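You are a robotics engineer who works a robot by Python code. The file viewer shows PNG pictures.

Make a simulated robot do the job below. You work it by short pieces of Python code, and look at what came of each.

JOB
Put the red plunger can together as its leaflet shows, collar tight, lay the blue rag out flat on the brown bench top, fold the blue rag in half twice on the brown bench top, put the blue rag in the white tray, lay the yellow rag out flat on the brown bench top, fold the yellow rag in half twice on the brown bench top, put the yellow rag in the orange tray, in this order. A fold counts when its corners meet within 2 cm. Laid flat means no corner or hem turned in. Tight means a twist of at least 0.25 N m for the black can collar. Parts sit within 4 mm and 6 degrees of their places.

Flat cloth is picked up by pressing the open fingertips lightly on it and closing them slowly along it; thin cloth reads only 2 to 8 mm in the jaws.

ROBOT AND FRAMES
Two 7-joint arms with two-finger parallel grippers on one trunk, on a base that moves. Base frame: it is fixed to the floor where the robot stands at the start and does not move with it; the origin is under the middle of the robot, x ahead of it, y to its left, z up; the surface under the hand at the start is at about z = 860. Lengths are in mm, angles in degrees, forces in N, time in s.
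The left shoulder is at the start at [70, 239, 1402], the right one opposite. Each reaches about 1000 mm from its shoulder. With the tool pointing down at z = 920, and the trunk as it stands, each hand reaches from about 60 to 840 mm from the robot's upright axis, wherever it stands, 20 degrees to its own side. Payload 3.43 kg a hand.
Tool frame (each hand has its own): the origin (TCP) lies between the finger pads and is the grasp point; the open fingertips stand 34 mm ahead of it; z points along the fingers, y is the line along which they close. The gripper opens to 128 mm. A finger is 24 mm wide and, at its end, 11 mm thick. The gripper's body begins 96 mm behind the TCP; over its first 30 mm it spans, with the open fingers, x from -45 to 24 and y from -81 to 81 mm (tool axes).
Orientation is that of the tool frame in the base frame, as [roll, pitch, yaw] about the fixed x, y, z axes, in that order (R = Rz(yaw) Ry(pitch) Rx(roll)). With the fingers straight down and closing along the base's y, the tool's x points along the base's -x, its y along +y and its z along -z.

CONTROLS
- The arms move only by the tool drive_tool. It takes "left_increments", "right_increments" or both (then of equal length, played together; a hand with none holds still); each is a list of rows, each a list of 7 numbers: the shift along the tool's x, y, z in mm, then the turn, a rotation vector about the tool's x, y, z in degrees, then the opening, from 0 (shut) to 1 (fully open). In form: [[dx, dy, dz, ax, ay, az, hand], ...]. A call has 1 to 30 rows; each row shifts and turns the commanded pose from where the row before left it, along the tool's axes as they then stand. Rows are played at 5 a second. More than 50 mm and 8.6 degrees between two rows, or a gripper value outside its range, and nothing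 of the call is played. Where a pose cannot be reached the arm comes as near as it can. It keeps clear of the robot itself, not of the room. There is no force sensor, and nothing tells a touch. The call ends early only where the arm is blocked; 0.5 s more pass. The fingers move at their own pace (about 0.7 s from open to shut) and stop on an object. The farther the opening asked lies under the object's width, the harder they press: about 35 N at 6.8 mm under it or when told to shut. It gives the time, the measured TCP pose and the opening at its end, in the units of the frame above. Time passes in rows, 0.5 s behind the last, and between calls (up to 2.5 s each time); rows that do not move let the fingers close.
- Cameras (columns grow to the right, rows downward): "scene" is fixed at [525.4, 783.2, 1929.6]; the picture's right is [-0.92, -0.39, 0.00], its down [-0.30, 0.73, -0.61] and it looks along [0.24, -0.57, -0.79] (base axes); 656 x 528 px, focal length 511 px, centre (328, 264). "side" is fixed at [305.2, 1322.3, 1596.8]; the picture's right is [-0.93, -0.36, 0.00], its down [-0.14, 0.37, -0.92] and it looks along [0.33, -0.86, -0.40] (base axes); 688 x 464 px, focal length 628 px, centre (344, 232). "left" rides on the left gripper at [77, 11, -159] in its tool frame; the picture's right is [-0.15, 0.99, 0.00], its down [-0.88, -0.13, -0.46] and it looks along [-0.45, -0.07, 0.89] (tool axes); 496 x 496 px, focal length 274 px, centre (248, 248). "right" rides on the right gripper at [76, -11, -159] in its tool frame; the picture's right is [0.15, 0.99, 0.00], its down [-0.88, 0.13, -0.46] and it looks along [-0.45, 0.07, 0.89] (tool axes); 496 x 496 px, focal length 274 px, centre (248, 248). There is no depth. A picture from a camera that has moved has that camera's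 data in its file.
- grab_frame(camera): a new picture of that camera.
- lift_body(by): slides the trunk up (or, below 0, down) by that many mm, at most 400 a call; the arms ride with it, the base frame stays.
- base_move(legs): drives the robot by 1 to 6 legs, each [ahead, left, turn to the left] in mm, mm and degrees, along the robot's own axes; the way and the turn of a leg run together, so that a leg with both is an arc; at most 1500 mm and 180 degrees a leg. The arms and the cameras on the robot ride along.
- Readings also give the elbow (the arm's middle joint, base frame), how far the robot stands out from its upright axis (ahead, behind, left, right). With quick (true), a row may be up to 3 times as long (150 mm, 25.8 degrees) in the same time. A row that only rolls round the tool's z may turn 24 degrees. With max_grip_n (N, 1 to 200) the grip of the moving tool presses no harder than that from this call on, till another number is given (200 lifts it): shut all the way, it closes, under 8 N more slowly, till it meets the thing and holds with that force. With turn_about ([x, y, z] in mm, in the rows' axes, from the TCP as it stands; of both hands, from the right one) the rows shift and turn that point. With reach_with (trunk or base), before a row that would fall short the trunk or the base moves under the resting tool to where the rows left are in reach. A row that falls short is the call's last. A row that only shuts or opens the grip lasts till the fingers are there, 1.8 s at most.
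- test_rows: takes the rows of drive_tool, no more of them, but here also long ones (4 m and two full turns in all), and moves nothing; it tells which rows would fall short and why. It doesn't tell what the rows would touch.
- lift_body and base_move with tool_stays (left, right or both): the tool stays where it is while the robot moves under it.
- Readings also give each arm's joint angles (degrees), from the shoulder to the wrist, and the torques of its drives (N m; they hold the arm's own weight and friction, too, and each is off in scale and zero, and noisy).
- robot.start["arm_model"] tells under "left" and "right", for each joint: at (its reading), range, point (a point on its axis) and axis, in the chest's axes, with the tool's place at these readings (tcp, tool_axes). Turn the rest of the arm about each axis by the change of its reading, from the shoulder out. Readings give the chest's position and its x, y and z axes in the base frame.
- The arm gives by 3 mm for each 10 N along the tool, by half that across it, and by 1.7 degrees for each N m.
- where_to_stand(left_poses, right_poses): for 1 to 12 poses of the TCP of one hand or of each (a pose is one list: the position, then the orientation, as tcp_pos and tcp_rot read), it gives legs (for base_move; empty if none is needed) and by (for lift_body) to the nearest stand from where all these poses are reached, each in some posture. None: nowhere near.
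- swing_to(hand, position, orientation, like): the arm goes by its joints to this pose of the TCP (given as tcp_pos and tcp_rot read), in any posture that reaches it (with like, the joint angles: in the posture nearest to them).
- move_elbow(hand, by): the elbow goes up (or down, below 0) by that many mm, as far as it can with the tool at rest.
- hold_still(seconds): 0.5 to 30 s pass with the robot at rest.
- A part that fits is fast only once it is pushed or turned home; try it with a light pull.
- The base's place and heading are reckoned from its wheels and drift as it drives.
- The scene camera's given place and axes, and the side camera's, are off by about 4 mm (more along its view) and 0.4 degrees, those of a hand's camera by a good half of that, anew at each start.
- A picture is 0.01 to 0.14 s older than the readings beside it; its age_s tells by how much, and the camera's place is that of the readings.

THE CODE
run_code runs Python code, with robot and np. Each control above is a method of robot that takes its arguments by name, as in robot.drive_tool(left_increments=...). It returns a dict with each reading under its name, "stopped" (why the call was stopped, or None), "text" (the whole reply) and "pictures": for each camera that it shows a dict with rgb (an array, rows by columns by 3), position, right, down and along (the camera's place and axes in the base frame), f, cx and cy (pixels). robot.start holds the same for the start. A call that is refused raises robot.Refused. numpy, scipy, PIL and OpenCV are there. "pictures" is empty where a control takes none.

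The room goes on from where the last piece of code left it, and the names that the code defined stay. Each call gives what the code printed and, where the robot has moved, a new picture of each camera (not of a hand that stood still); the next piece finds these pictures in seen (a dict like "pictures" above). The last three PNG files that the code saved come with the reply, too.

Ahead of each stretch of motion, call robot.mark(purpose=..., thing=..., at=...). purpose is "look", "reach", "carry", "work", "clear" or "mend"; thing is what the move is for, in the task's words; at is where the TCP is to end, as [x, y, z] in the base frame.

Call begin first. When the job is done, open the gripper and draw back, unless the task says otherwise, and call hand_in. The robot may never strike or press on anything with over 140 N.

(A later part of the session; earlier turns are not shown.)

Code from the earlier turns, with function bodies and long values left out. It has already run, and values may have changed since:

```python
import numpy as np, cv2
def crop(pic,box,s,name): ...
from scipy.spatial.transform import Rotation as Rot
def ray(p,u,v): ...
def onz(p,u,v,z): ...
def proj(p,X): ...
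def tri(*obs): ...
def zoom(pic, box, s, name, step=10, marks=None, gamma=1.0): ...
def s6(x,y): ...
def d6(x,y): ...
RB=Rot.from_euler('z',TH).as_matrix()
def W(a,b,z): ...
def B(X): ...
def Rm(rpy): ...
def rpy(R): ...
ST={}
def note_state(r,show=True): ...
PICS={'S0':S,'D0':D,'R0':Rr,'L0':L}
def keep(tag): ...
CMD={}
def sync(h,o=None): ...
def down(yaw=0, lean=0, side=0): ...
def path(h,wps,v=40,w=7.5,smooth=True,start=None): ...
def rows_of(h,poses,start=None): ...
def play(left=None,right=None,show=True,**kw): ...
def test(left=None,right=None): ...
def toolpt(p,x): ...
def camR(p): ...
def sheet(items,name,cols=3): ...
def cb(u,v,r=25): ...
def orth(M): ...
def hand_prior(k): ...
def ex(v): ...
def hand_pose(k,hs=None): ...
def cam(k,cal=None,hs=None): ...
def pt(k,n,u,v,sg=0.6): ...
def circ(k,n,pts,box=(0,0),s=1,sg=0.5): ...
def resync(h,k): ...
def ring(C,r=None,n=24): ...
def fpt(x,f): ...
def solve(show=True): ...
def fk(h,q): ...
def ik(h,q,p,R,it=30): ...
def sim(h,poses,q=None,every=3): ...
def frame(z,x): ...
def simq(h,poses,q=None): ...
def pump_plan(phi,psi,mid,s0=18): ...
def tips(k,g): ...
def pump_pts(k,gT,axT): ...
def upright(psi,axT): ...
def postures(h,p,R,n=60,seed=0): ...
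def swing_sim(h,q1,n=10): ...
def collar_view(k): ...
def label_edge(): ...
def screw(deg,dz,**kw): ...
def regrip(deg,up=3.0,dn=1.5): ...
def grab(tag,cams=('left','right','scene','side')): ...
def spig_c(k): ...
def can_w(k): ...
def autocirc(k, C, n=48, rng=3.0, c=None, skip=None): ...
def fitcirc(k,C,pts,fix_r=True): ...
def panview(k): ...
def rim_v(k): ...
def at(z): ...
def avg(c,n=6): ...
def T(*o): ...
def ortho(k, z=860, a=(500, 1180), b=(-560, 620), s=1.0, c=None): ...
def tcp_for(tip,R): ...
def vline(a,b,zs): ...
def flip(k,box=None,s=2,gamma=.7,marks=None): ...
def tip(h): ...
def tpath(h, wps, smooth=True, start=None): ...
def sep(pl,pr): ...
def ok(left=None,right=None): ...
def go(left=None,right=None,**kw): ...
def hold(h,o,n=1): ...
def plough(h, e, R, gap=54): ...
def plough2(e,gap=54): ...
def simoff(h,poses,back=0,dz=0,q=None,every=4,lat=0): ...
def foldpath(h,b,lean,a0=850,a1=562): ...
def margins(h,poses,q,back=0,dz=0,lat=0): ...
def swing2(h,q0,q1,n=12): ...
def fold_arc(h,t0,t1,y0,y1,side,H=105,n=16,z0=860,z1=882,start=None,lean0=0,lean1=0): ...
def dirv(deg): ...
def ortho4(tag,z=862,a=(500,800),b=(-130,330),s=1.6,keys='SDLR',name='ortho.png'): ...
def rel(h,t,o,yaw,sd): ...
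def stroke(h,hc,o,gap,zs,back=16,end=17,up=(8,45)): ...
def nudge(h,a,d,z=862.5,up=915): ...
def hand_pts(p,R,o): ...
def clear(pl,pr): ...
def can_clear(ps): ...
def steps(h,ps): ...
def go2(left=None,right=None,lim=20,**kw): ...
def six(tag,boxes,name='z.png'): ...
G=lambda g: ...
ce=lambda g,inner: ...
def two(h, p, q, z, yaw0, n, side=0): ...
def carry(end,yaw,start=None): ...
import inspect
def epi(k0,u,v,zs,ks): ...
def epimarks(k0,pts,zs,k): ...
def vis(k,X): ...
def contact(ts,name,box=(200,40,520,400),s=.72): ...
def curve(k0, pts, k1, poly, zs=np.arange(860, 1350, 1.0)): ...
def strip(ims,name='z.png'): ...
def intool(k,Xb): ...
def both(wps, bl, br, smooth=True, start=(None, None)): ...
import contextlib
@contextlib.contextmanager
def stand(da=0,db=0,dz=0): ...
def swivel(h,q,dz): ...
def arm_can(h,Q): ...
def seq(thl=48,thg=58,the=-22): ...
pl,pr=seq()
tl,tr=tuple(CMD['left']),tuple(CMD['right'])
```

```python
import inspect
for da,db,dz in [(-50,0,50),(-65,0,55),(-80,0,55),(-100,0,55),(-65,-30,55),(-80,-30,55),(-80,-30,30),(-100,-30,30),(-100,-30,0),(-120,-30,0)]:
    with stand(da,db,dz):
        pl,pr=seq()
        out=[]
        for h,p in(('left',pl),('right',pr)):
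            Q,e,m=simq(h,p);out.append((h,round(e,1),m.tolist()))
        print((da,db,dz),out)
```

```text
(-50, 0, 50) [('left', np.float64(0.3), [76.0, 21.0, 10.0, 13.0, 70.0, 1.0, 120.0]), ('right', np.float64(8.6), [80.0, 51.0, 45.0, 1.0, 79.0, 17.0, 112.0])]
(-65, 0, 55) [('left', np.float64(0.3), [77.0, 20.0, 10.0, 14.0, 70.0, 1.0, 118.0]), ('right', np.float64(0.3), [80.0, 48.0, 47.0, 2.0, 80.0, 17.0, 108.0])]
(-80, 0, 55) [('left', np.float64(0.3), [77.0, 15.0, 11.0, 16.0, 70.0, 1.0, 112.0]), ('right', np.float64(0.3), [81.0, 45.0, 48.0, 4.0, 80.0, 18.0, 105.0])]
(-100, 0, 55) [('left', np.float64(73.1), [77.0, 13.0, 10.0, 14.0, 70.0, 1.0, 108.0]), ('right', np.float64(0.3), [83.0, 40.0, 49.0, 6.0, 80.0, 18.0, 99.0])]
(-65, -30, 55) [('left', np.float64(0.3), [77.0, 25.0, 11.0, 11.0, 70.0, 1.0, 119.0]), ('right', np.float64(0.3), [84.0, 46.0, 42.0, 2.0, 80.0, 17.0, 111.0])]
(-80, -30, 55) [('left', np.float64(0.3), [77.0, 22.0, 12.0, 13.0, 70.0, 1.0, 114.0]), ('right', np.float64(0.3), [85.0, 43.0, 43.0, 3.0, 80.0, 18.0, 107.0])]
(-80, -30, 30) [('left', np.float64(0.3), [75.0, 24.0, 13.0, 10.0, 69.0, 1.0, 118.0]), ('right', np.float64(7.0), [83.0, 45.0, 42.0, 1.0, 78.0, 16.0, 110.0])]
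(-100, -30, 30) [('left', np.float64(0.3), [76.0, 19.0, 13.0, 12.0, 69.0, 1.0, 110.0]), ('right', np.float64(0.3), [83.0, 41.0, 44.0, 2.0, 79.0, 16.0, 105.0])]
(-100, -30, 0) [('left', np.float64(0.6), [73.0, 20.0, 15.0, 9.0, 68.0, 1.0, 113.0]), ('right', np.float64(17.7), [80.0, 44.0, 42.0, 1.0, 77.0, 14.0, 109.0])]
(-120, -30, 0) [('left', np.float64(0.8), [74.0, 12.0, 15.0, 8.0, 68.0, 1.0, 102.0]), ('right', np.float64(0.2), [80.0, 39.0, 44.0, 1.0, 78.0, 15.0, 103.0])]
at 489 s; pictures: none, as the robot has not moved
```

```python
print('RB angle',np.degrees(np.arctan2(RB[1,0],RB[0,0])))
print({k:v for k,v in ST.items() if 'stand' in k or 'base' in k or 'chest' in k or 'trunk' in k})
def seq2(thl=46,thg=56,the=-22):
    return both([(884,1172,0,3),(868,1148,0,2),(820,1134,3,2),(740,1055,10,4),(660,972,20,4),(590,900,thl-8,4),(562,874,thl,2),(585,868,thl,2),(525,868,thl,2),(490,850,thg,2),(505,864,thg,2),(520,910,40,3),(570,975,20,3),(650,1000,5,3),(730,950,-10,3),(790,880,the,3)],233,-49)
for da,db,dz in [(-80,-30,55),(-90,-30,55),(-90,-50,55),(-100,-50,55),(-110,-50,0),(-120,-50,0),(-110,-70,0),(-120,-70,0),(-100,-70,55),(-100,-90,55)]:
    with stand(da,db,dz):
        pl,pr=seq2()
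        out=[]
        for h,p in(('left',pl),('right',pr)):
            Q,e,m=simq(h,p);eb=np.array([B(fk(h,q)[2][3]) for q in Q]);out.append((h[0],round(float(e),1),m.astype(int).tolist(),'elb b',int(eb[:,1].min()),int(eb[:,1].max()),'z',int(eb[:,2].min()),'can',arm_can(h,Q)))
        print((da,db,dz),out)
```

```text
RB angle -9.5
{'trunk travel left (down, up)': [-881.0, 59.0], 'stands out': [678.0, 299.0, 392.0, 602.0], 'chest position': [267.7, 182.1, 1401.6], 'chest axes': [[0.9853, -0.171, -0.0047], [0.171, 0.9853, 0.001], [0.0045, -0.0018, 1.0]]}
(-80, -30, 55) [('l', 2.1, [77, 12, 10, 5, 70, 1, 101], 'elb b', 312, 568, 'z', 1113, 'can', 62), ('r', 0.3, [83, 39, 43, 5, 80, 18, 102], 'elb b', -380, -135, 'z', 1159, 'can', 418)]
(-90, -30, 55) [('l', 69.9, [77, 14, 11, 10, 67, 1, 102], 'elb b', 329, 561, 'z', 1125, 'can', 69), ('r', 0.3, [84, 36, 44, 6, 80, 18, 99], 'elb b', -379, -114, 'z', 1161, 'can', 418)]
(-90, -50, 55) [('l', 4.6, [77, 14, 12, 7, 67, 2, 100], 'elb b', 308, 562, 'z', 1123, 'can', 74), ('r', 0.3, [85, 34, 41, 6, 80, 18, 100], 'elb b', -382, -122, 'z', 1150, 'can', 418)]
(-100, -50, 55) [('l', 30.4, [77, 21, 12, 12, 68, 3, 106], 'elb b', 361, 561, 'z', 1127, 'can', 82), ('r', 0.2, [85, 30, 42, 7, 80, 18, 94], 'elb b', -381, -86, 'z', 1151, 'can', 418)]
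(-110, -50, 0) [('l', 2.4, [74, 13, 15, 6, 68, 1, 100], 'elb b', 305, 569, 'z', 1072, 'can', 54), ('r', 0.8, [80, 36, 39, 1, 78, 14, 102], 'elb b', -385, -131, 'z', 1117, 'can', 418)]
(-120, -50, 0) [('l', 81.0, [74, 15, 16, 10, 68, 1, 99], 'elb b', 316, 571, 'z', 1084, 'can', 63), ('r', 0.3, [80, 32, 40, 2, 78, 15, 97], 'elb b', -385, -102, 'z', 1118, 'can', 418)]
(-110, -70, 0) [('l', 0.3, [74, 18, 16, 7, 68, 1, 103], 'elb b', 322, 571, 'z', 1082, 'can', 60), ('r', 0.3, [80, 34, 36, 1, 78, 15, 103], 'elb b', -386, -137, 'z', 1106, 'can', 418)]
(-120, -70, 0) [('l', 61.0, [74, 18, 14, 8, 69, 1, 102], 'elb b', 318, 569, 'z', 1094, 'can', 65), ('r', 0.3, [80, 30, 37, 2, 78, 15, 98], 'elb b', -386, -108, 'z', 1108, 'can', 418)]
(-100, -70, 55) [('l', 79.5, [77, 16, 14, 10, 68, 5, 98], 'elb b', 308, 562, 'z', 1126, 'can', 90), ('r', 0.3, [85, 28, 38, 7, 80, 18, 95], 'elb b', -384, -90, 'z', 1141, 'can', 418)]
(-100, -90, 55) [('l', 5.6, [77, 12, 15, 2, 68, 6, 92], 'elb b', 258, 563, 'z', 1127, 'can', 96), ('r', 0.3, [85, 25, 35, 8, 80, 18, 95], 'elb b', -385, -90, 'z', 1133, 'can', 418)]
at 489 s; pictures: none, as the robot has not moved
```

```python
robot.mark(purpose='mend',thing='blue rag',at=[float(x) for x in W(562,92,874)])
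r=note_state(robot.base_move(legs=[[-75,-35,0]],tool_stays='both'))
print(r['text'][:600])
r=note_state(robot.lift_body(by=55,tool_stays='both'))
print(B(ST['chest position']),ST['trunk travel left (down, up)'])
for h in('left','right'):
    print(h,B(tip(h)),B(np.array(ST[h+'_tcp_pos'])+34*Rm(ST[h+'_tcp_rot'])[:,2]),np.degrees(Rot.from_matrix(CMD[h][1].T@Rm(ST[h+'_tcp_rot'])).magnitude()))
```

```text
t 491.5 stopped None
  left [859.8, 91.9, 1233.5] bench [ 832.8  232.5 1233.5] [-180.0, 0.0, 80.9] gap 1.7 q [97.4, 16.0, -91.1, 77.7, 96.5, -92.2, -27.6] elb [ 641.  514. 1459.]
  right [816.2, -182.3, 1234.4] bench [ 835.1  -45.1 1234.4] [179.9, -0.2, -99.2] gap 2.0 q [89.5, 35.0, -77.5, 84.3, 88.1, -102.0, -41.6] elb [ 587. -270. 1406.]
clock: 491.5
left_tcp_pos: [859.8, 91.9, 1233.5]
left_tcp_rot: [-180.0, 0.0, 80.9]
left_finger_gap: 1.7
left_joint angles: [97.4, 16.0, -91.1, 77.7, 96.5, -92.2, -27.6]
left_joint torques: [20.87, 1.61, 13.8, 0.06, -0.01, -0.17, -0.16]
left_elbow: [716.8, 401.6, 1458.7]
right_tcp_pos: [816.2, -182.3, 1234.4]
right_tcp_rot: [179.9, -0.2, -99.2]
right_finger_gap: 2.0
right_joint angles: [89.5, 35.0, -77.5, 84.3, 88.1, -102.0, -41.6]
right_joint torques: [30.41, 1.6, 10.39, 0.54, -0.09, 0.12, 0.03]
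right_elbow: [534.8, -363.1, 1406.5]
trunk travel left (down, up): [-882.0, 58.0]
robot x, y, headi
t 493.6 stopped None
  left [859.3, 91.6, 1233.9] bench [ 832.4  232.2 1233.9] [179.9, 0.0, 80.8] gap 1.7 q [93.6, 16.4, -93.4, 78.9, 93.5, -88.2, -27.0] elb [ 643.  517. 1481.]
  right [815.7, -182.2, 1234.2] bench [ 834.6  -45.1 1234.2] [179.9, -0.2, -99.2] gap 2.0 q [85.3, 35.6, -79.2, 85.3, 85.3, -97.7, -41.6] elb [ 583. -277. 1433.]
[ 157.9  190.3 1455.3] [-937.0, 3.0]
left [ 835.  230. 1200.] [ 832.5  232.2 1199.9] 0.31622772989362846
right [ 835.  -46. 1200.] [ 834.5  -45.2 1200.2] 0.3740256085610273
at 494 s; pictures: scene, side
```

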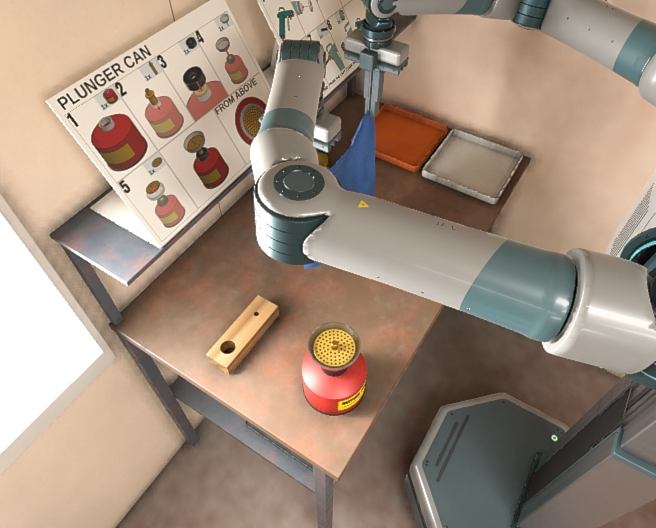

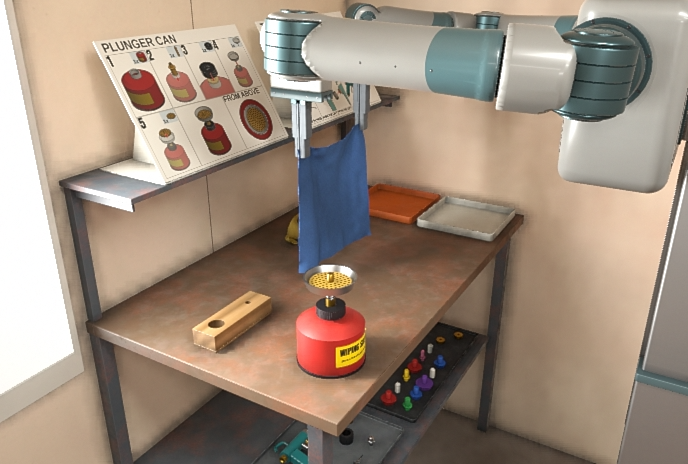

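```python
for h in('left','right'): sync(h)
print(CMD['left'][2],CMD['right'][2])
LAY=[(884,1172,0,3),(868,1148,0,2),(820,1134,3,2),(740,1055,10,4),(660,972,22,4),(590,900,40,4),(562,874,46,2)]
pl,pr=both(LAY,233,-49)
print(ok(pl,pr),steps('left',pl),steps('right',pr),min(clear(pl,pr)),min(can_clear(pl)))
for h,p in(('left',pl),('right',pr)):
    Q,e,m=simq(h,p);print(h,e,m,arm_can(h,Q),Q[-1].round())
pl2,pr2=seq2()
print(ok(pl2[:36],pr2[:36]))
grab(132)
sheet(132) if 'sheet' in globals() else None
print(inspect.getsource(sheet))
```

```text
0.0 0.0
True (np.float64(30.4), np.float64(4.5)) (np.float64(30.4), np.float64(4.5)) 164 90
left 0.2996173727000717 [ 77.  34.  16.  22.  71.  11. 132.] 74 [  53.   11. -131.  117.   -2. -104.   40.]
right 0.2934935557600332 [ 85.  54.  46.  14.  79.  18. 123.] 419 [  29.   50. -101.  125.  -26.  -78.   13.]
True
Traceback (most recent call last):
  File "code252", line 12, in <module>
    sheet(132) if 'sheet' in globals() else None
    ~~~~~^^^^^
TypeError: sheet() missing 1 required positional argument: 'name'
at 494 s; pictures: scene, side
```

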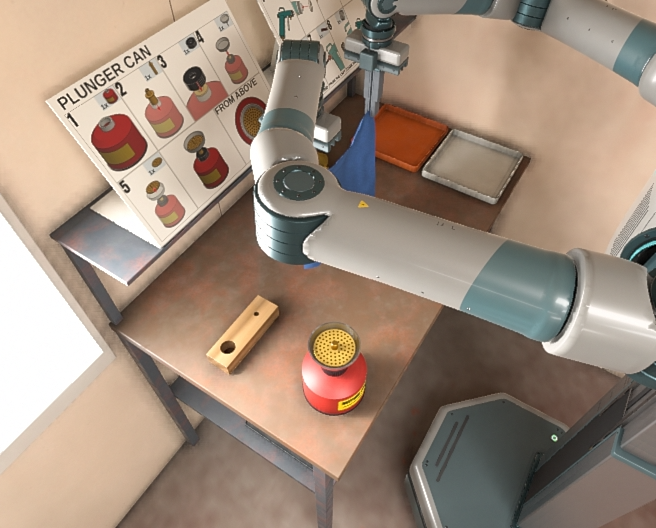

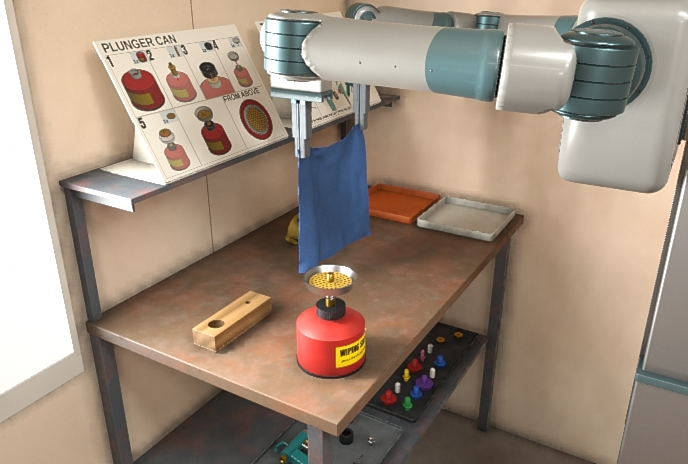

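```python
robot.mark(purpose='work',thing='blue rag',at=[float(x) for x in W(562,92,874)])
r=go2(pl[:9],pr[:9])
grab(133)
print(B(tip('left')),B(tip('right')))
six(133,[('S',(250,110,420,300)),('D',(260,130,420,300)),('L',(0,0,496,496)),('R',(0,0,496,496))])
```

```text
clear 164 can 196 [(np.float64(28.9), np.float64(1.7)), (np.float64(28.9), np.float64(1.7))]
t 496.3 stopped None
  left [814.3, 101.0, 1138.0] bench [ 786.5  234.  1138. ] [174.7, 0.2, 80.6] gap 1.7 q [86.8, 20.2, -98.0, 93.2, 81.1, -79.3, -15.3] elb [ 635.  543. 1430.]
  right [769.1, -178.8, 1138.9] bench [ 788.1  -49.4 1138.9] [-174.6, 0.1, -99.6] gap 2.0 q [75.9, 42.1, -81.6, 100.2, 74.7, -87.5, -32.8] elb [ 545. -316. 1378.]
  err left [-0.2  1.  -0.2] [-0.2   0.32  0.1 ] tq [19.24, 2.18, 14.04, 1.27, -0.18, -0.1, -0.11]
  err right [ 1.4 -0.4  0.7] [ 0.1   0.22 -0.1 ] tq [26.37, 4.94, 10.4, 1.83, -0.2, 0.12, -0.05]
[ 790.   233.  1104.4] [ 790.   -49.  1104.4]
at 497 s; pictures: scene, right, left, side, z.png
```

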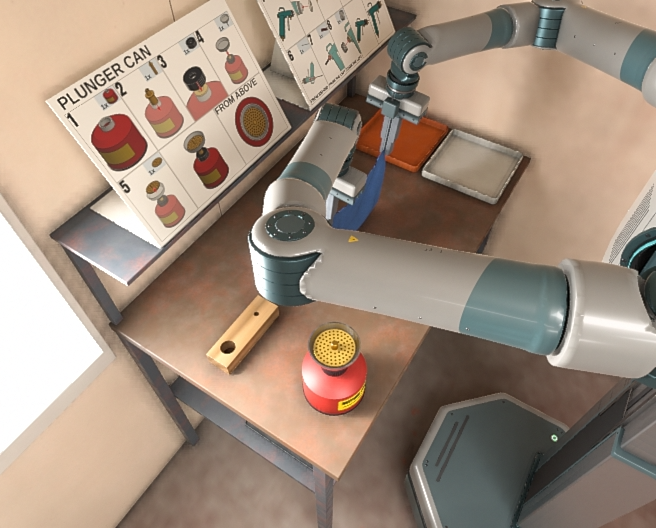

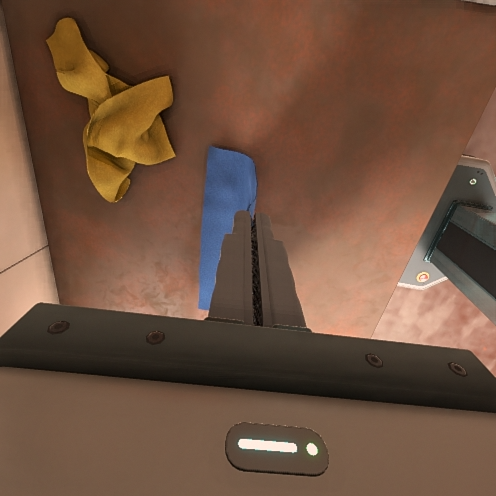

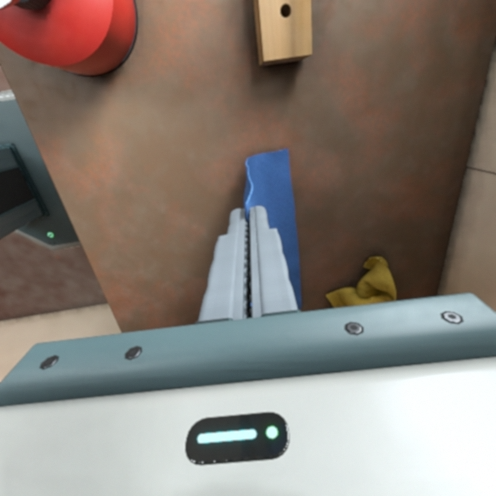

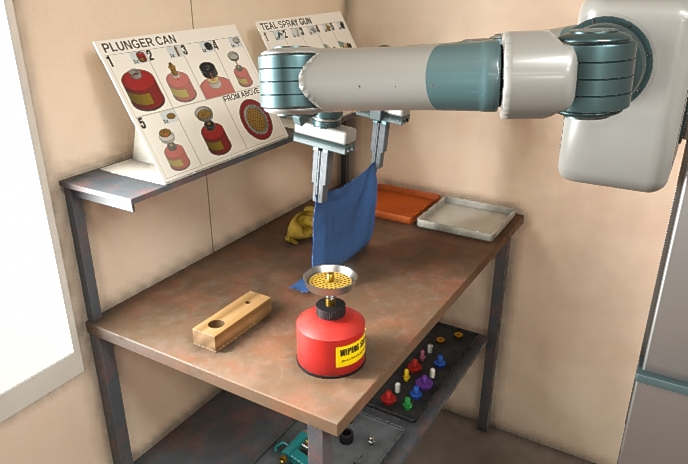

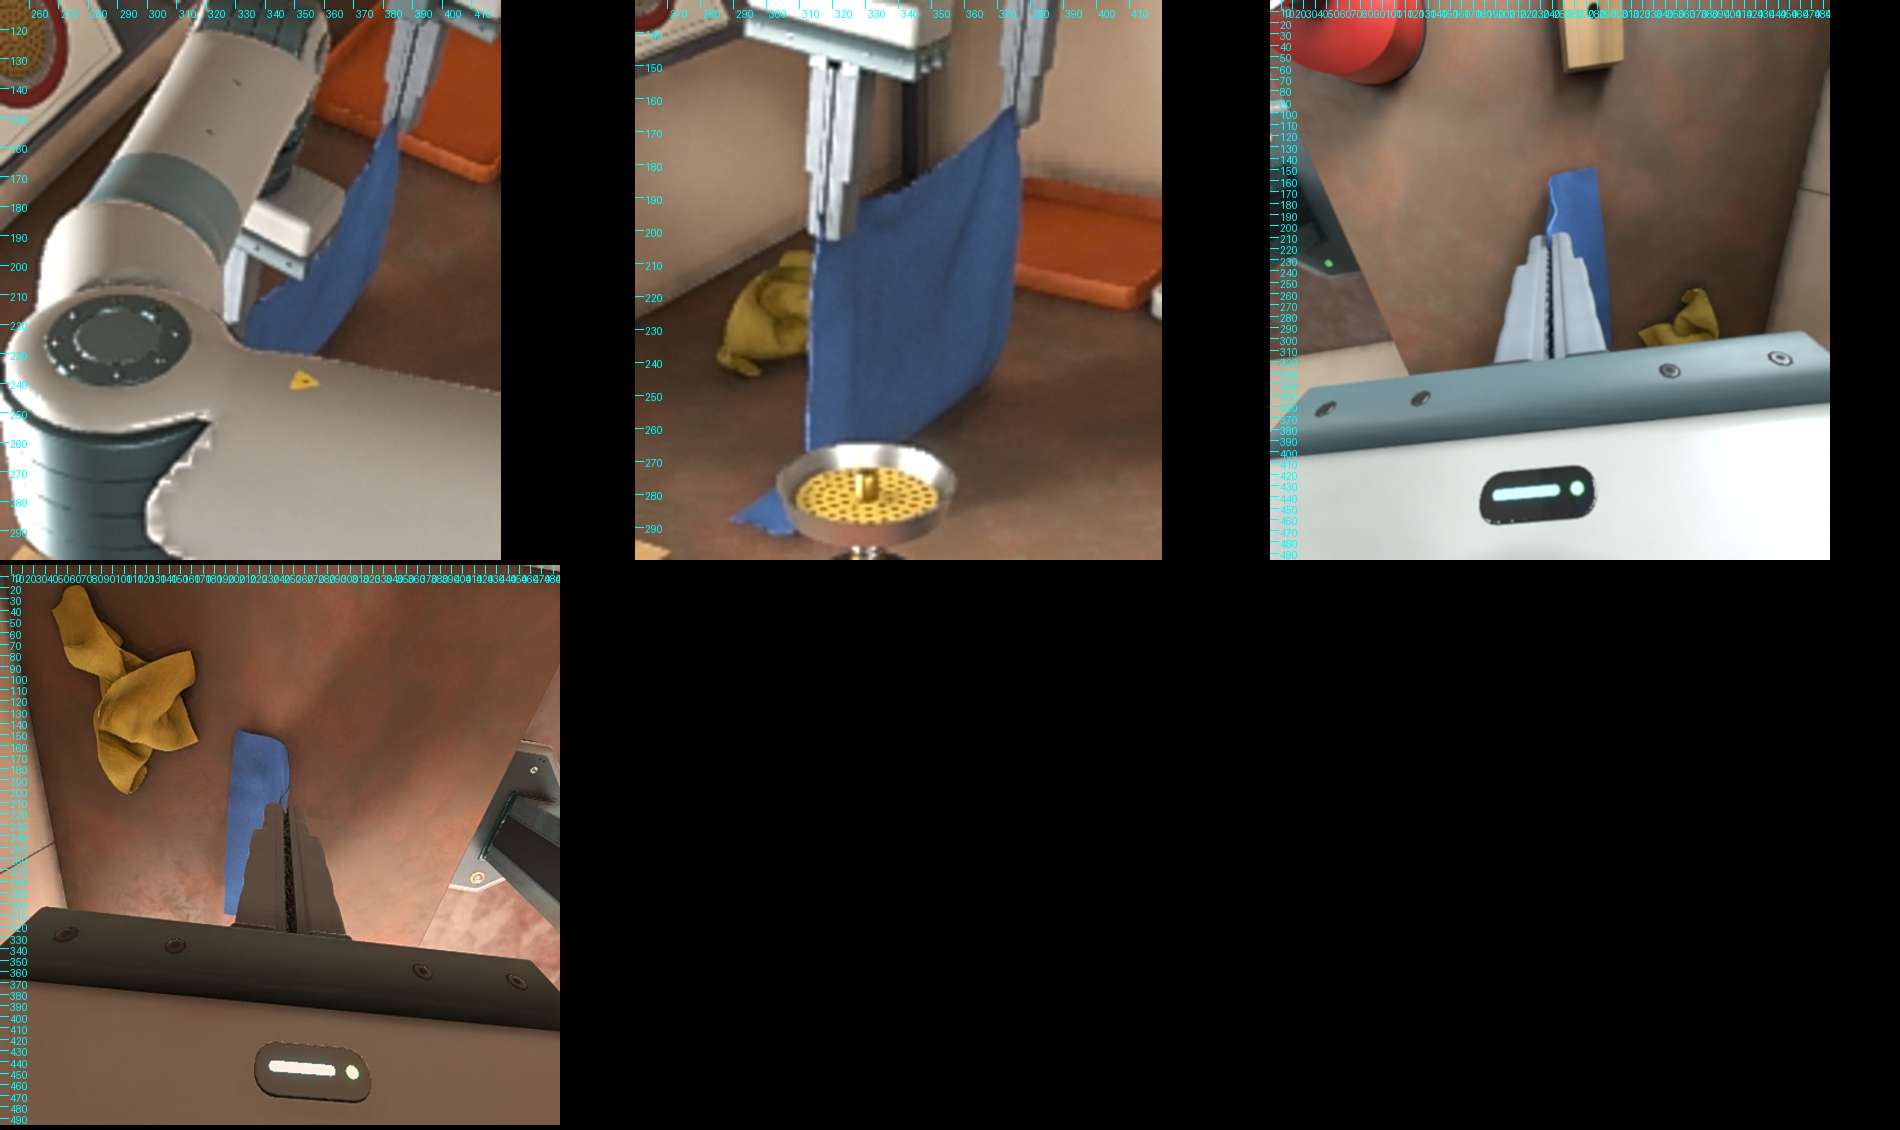

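```python
print('far L',B(onz(cam('L133'),289,150,860)),'far R',B(onz(cam('R133'),208,146,860)))
r=go2(pl[9:],pr[9:])
grab(134)
print(B(tip('left')),B(tip('right')))
ortho4(134,z=860,a=(480,920),b=(-130,330),s=1.5)
```

```text
far L [876.8 244.2 860. ] far R [880.8 -67.3 860. ]
clear 169 can 90 [(np.float64(30.4), np.float64(4.5)), (np.float64(30.4), np.float64(4.5))]
t 500.6 stopped None
  left [568.5, 140.3, 898.6] bench [537.5 232.2 898.6] [134.2, 0.0, 80.6] gap 1.7 q [50.3, 13.8, -127.2, 116.7, -4.7, -103.3, 35.4] elb [ 532.  505. 1172.]
  right [522.7, -138.1, 896.0] bench [538.3 -49.9 896. ] [-134.3, 0.0, -99.7] gap 2.0 q [28.0, 50.6, -99.6, 124.7, -25.9, -77.8, 12.4] elb [ 351. -359. 1193.]
  err left [ 0.  -0.8  1. ] [-0.   0.2  0.1] tq [10.71, 0.81, 8.22, 7.36, -0.55, -0.7, -0.15]
  err right [ 0.8 -0.9 -1.6] [ 0.   0.3 -0.2] tq [9.89, 13.02, 3.0, 7.41, -0.74, 0.02, -0.04]
[562. 233. 874.] [562. -49. 874.]
at 501 s; pictures: scene, right, left, side, ortho.png
```

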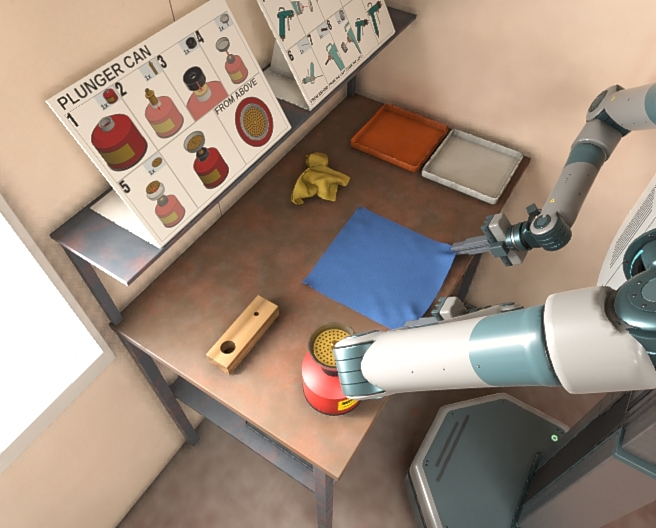

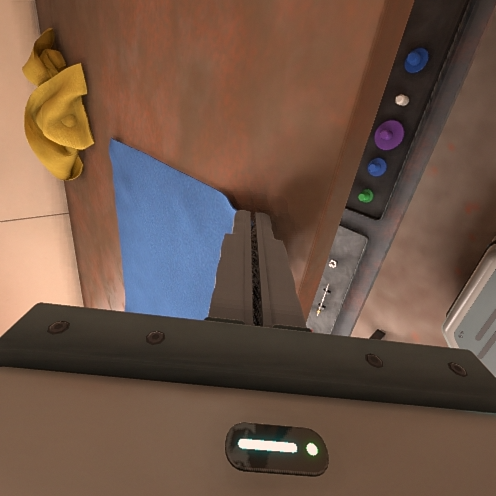

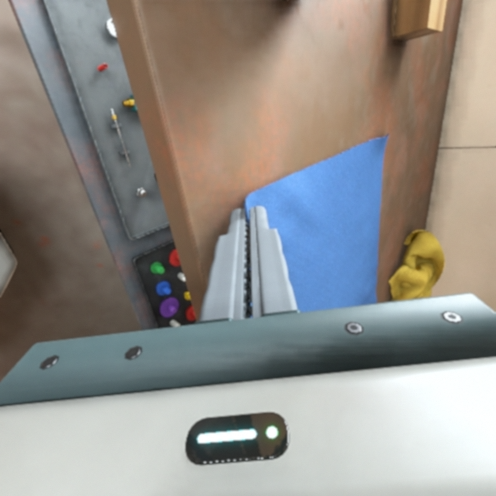

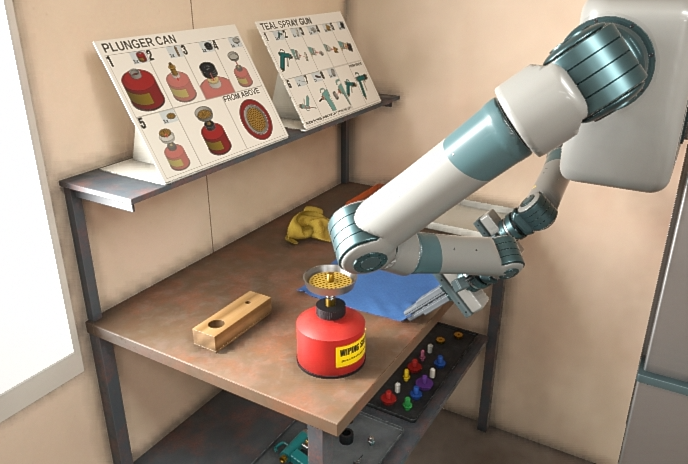

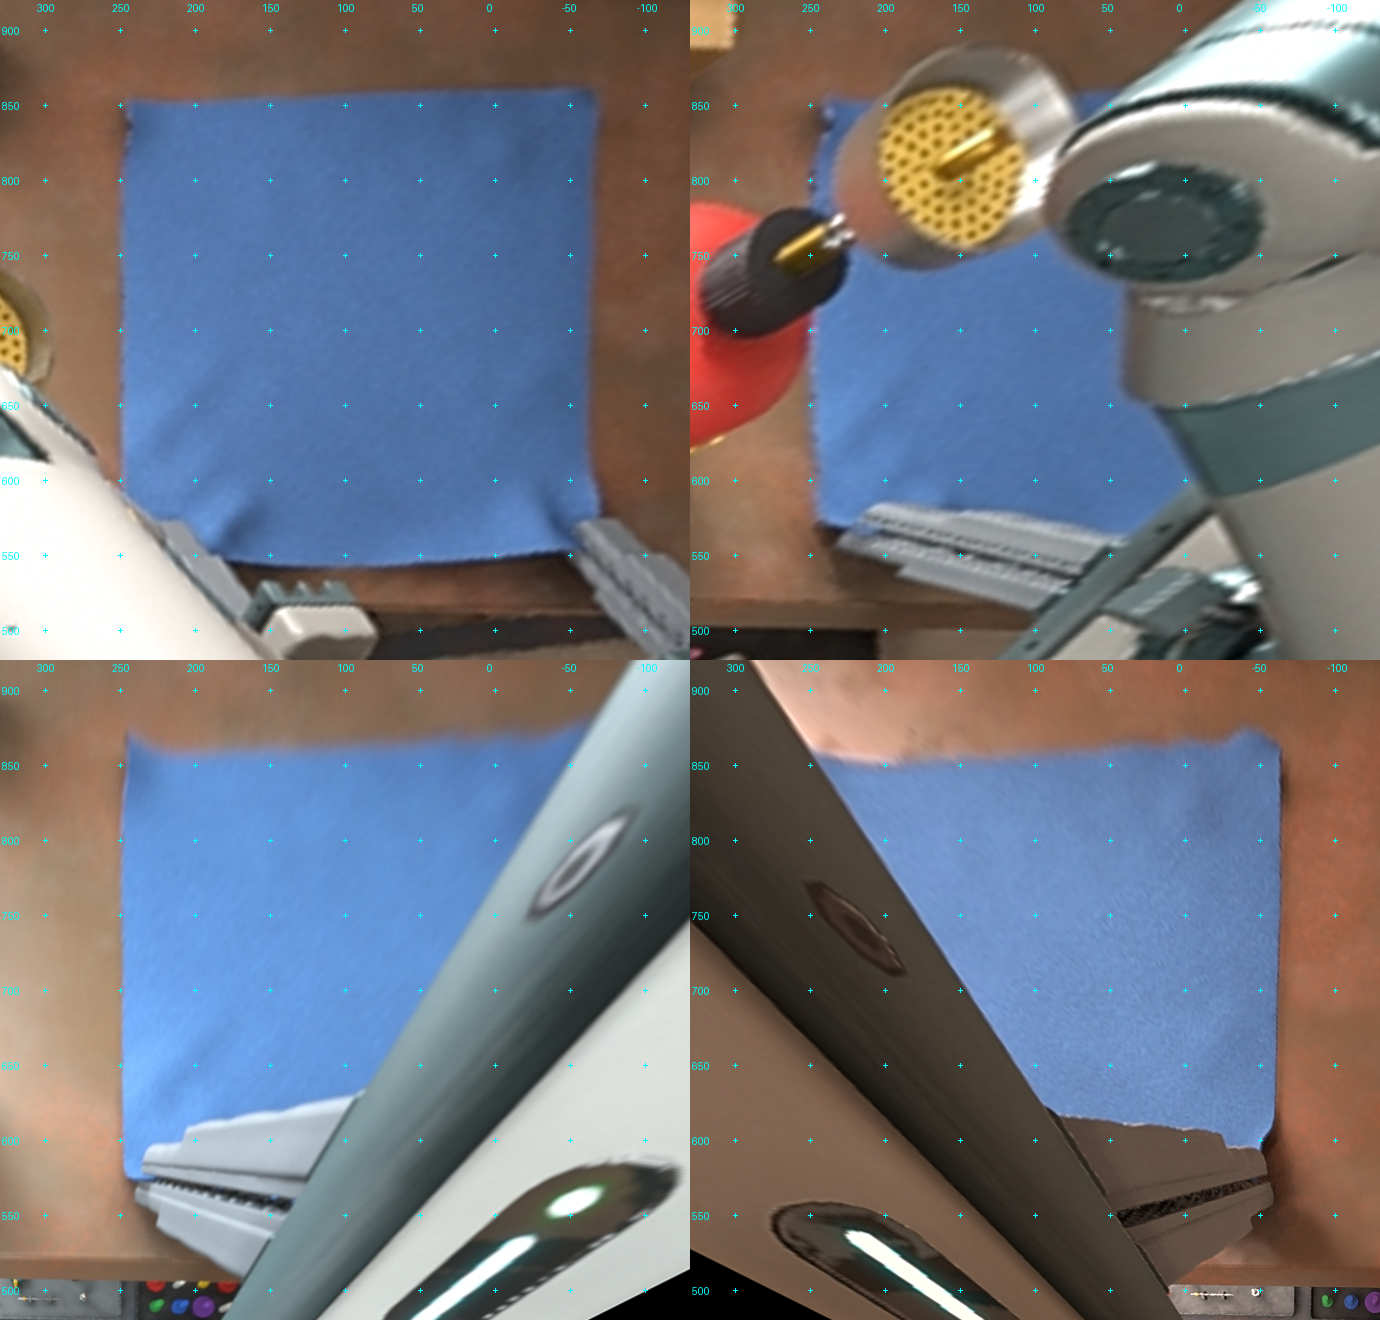

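```python
def fpath(wps,bl=233,br=-49,smooth=True,start=(None,None),hands=('left','right')):
    # waypoints (which,a,z,gap,theta,n): inner tip corner of the lower ('l') or upper ('u') finger, or the middle ('c')
    w2=[]
    for k,a,z,g,th,n in wps:
        s={'l':.5,'u':-.5,'c':0}[k]*max(g,1.5);c,sn=np.cos(np.radians(th)),np.sin(np.radians(th))
        al,ar=a if isinstance(a,tuple) else (a,a)
        w2.append(((al+s*c,ar+s*c),z+s*sn,th,n,G(g) if g>0 else 0.))
    return both(w2,bl,br,smooth=smooth,start=start)
ims=[ortho('L134',858.3,a=(470,600),b=(230,360),s=6),ortho('R134',858.3,a=(470,600),b=(-180,-50),s=6)]
strip(ims,'z.png')
zoom(PICS['D134'],(280,280,540,464),5,'z2.png')
REL=[('l',560,872,14,46,2),('l',535,870,24,46,2),('l',507,867,40,46,2),('l',503,825,80,48,3),('l',506,800,100,48,2)]
pl,pr=fpath(REL)
print(ok(pl,pr))
SC=[('u',576,858,100,48,3),('u',521,858,40,50,8),('l',506,836,40,54,3),('l',509,859,0,54,4)]
pl2,pr2=fpath(REL+SC)
print(ok(pl2,pr2))
for h,p in(('left',pl2),('right',pr2)):
    Q,e,m=simq(h,p);print(h,e,m,arm_can(h,Q),Q[-1].round(),[B(fk(h,q)[2][3]).round() for q in Q[::6]])
```

```text
True
True
left 0.16990923634296318 [107.  34.  15.  25. 146.   3. 133.] 67 [  41.   11. -132.  112.  -18. -112.   37.] [array([ 536.,  505., 1174.]), array([ 518.,  497., 1154.]), array([ 510.,  492., 1146.]), array([ 500.,  489., 1136.]), array([ 492.,  486., 1129.])]
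right 0.19372415009898772 [ 85.  70.  44.  16. 119.  33. 152.] 450 [  19.   49. -103.  120.  -45.  -82.   19.] [array([ 353., -361., 1192.]), array([ 333., -364., 1186.]), array([ 336., -347., 1169.]), array([ 325., -349., 1166.]), array([ 315., -350., 1164.])]
at 501 s; pictures: scene, side, z.png, z2.png
```

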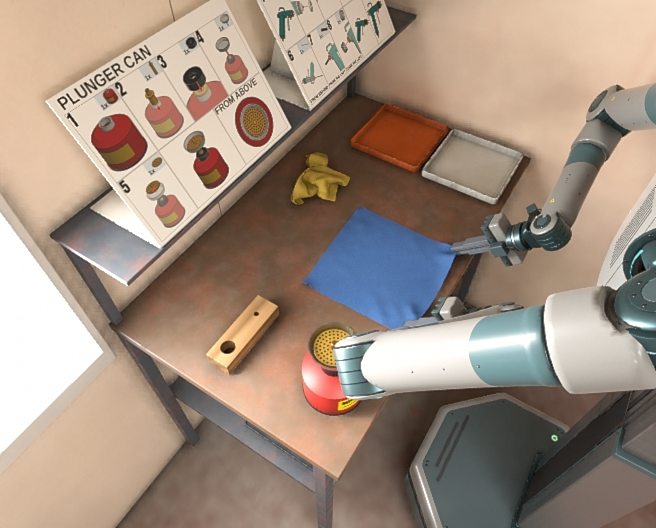

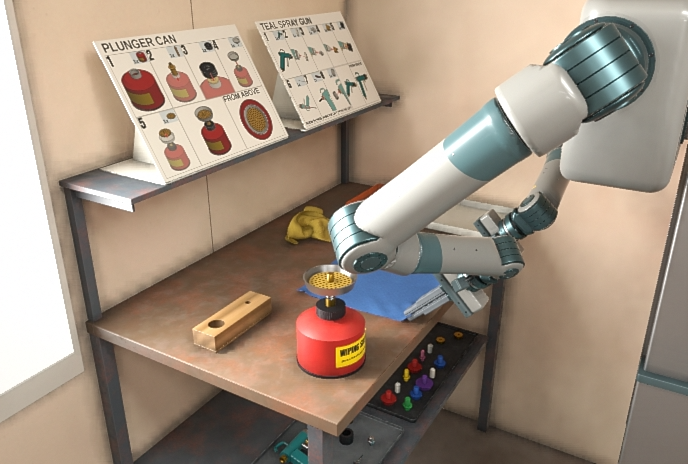

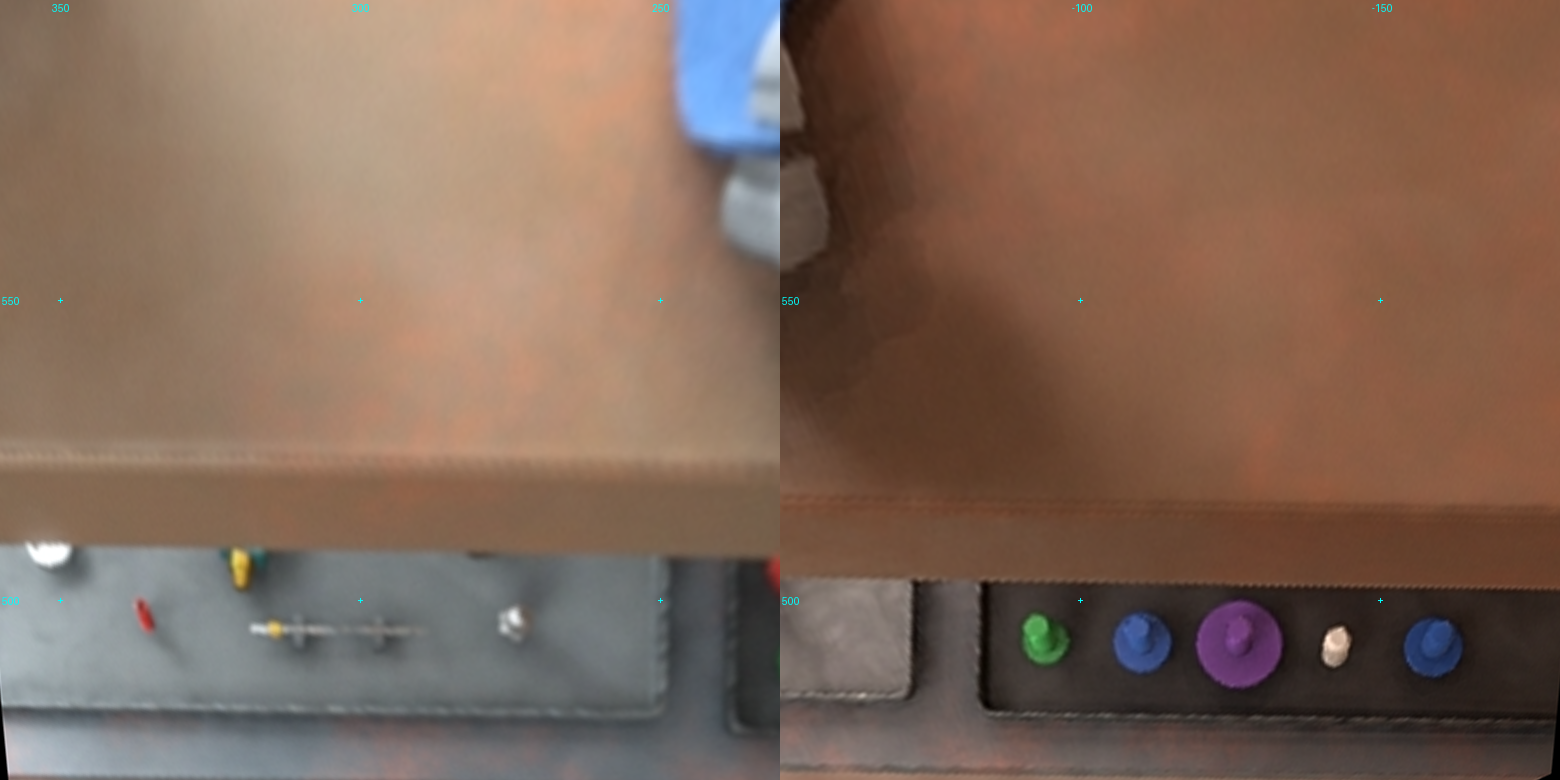

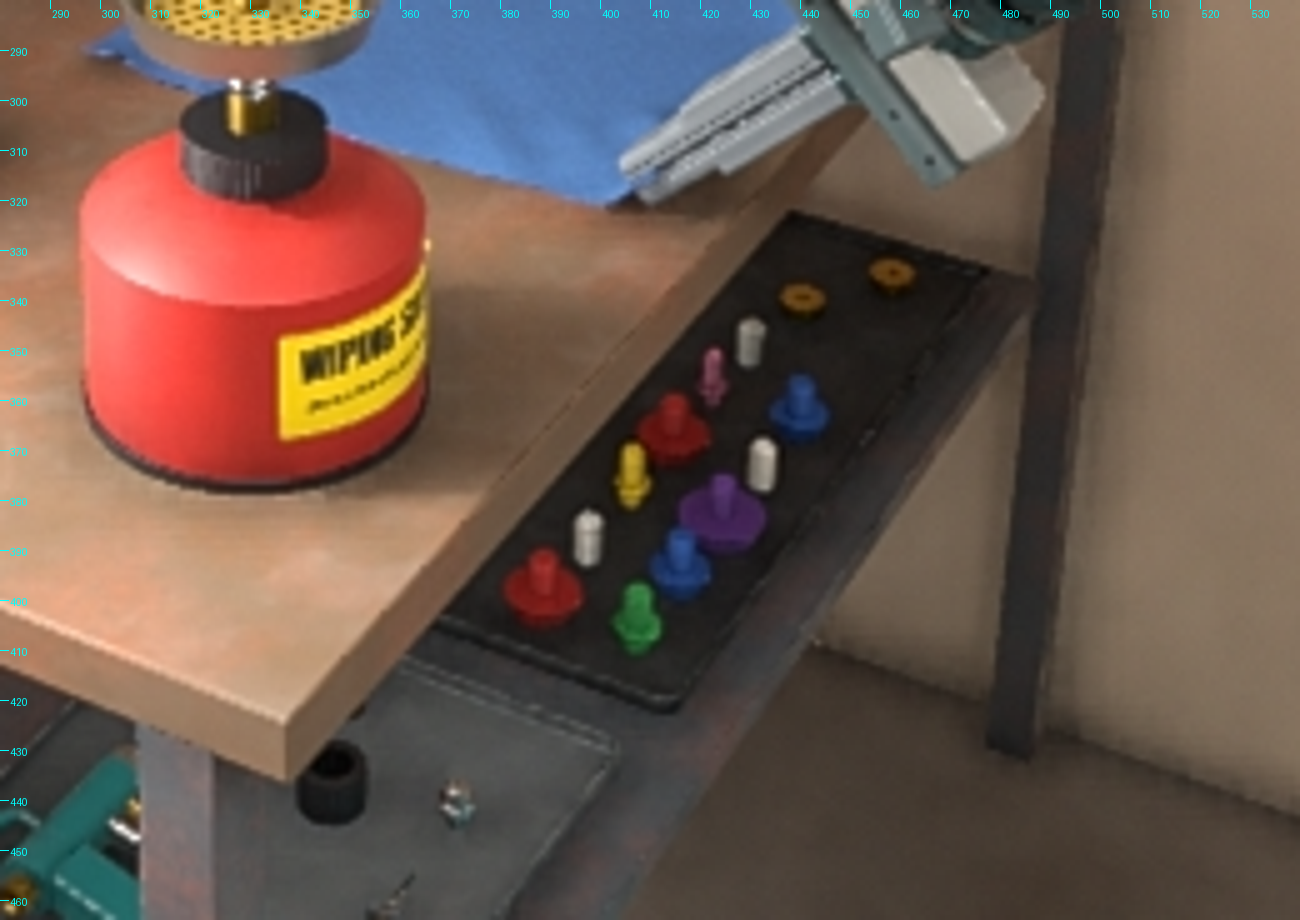

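```python
ae=lambda b:516.8+.0195*b
robot.mark(purpose='clear',thing='blue rag',at=[float(x) for x in W(515,92,860)])
REL=[('l',560,872,14,46,2),('l',535,871,24,46,2),('l',(510,506),868,40,46,2),('l',(507,503),828,80,48,3),('l',(510,508),802,100,48,2)]
pl,pr=fpath(REL)
r=go2(pl,pr)
note_state(robot.hold_still(seconds=1.0),False)
grab(135)
ortho4(135,z=860,a=(480,920),b=(-130,330),s=1.5)
six(135,[('L',(150,100,400,320)),('R',(100,100,350,320)),('D',(360,240,500,360))])
```

```text
clear 169 can 136 [(np.float64(10.8), np.float64(0.7)), (np.float64(11.8), np.float64(0.7))]
t 504.7 stopped None
  left [549.3, 143.4, 860.5] bench [518.1 232.1 860.5] [132.2, -0.1, 80.8] gap 100.4 q [39.7, 16.6, -121.1, 110.8, -15.7, -100.8, 28.4] elb [ 476.  522. 1123.]
  right [501.4, -133.6, 862.8] bench [516.6 -49.  862.8] [-131.8, 0.1, -99.6] gap 100.1 q [24.0, 48.6, -101.3, 118.9, -33.6, -76.9, 17.2] elb [ 336. -351. 1171.]
  err left [-0.1 -0.9 -1.4] [0.1 0.2 0.3] tq [9.22, -0.29, 7.16, 7.32, -0.5, -0.53, -0.15]
  err right [ 0.4 -0.   0.9] [ 0.1 -0.2 -0.1] tq [9.0, 13.87, 1.98, 7.54, -0.8, -0.1, -0.04]
at 506 s; pictures: scene, right, left, side, ortho.png, z.png
```

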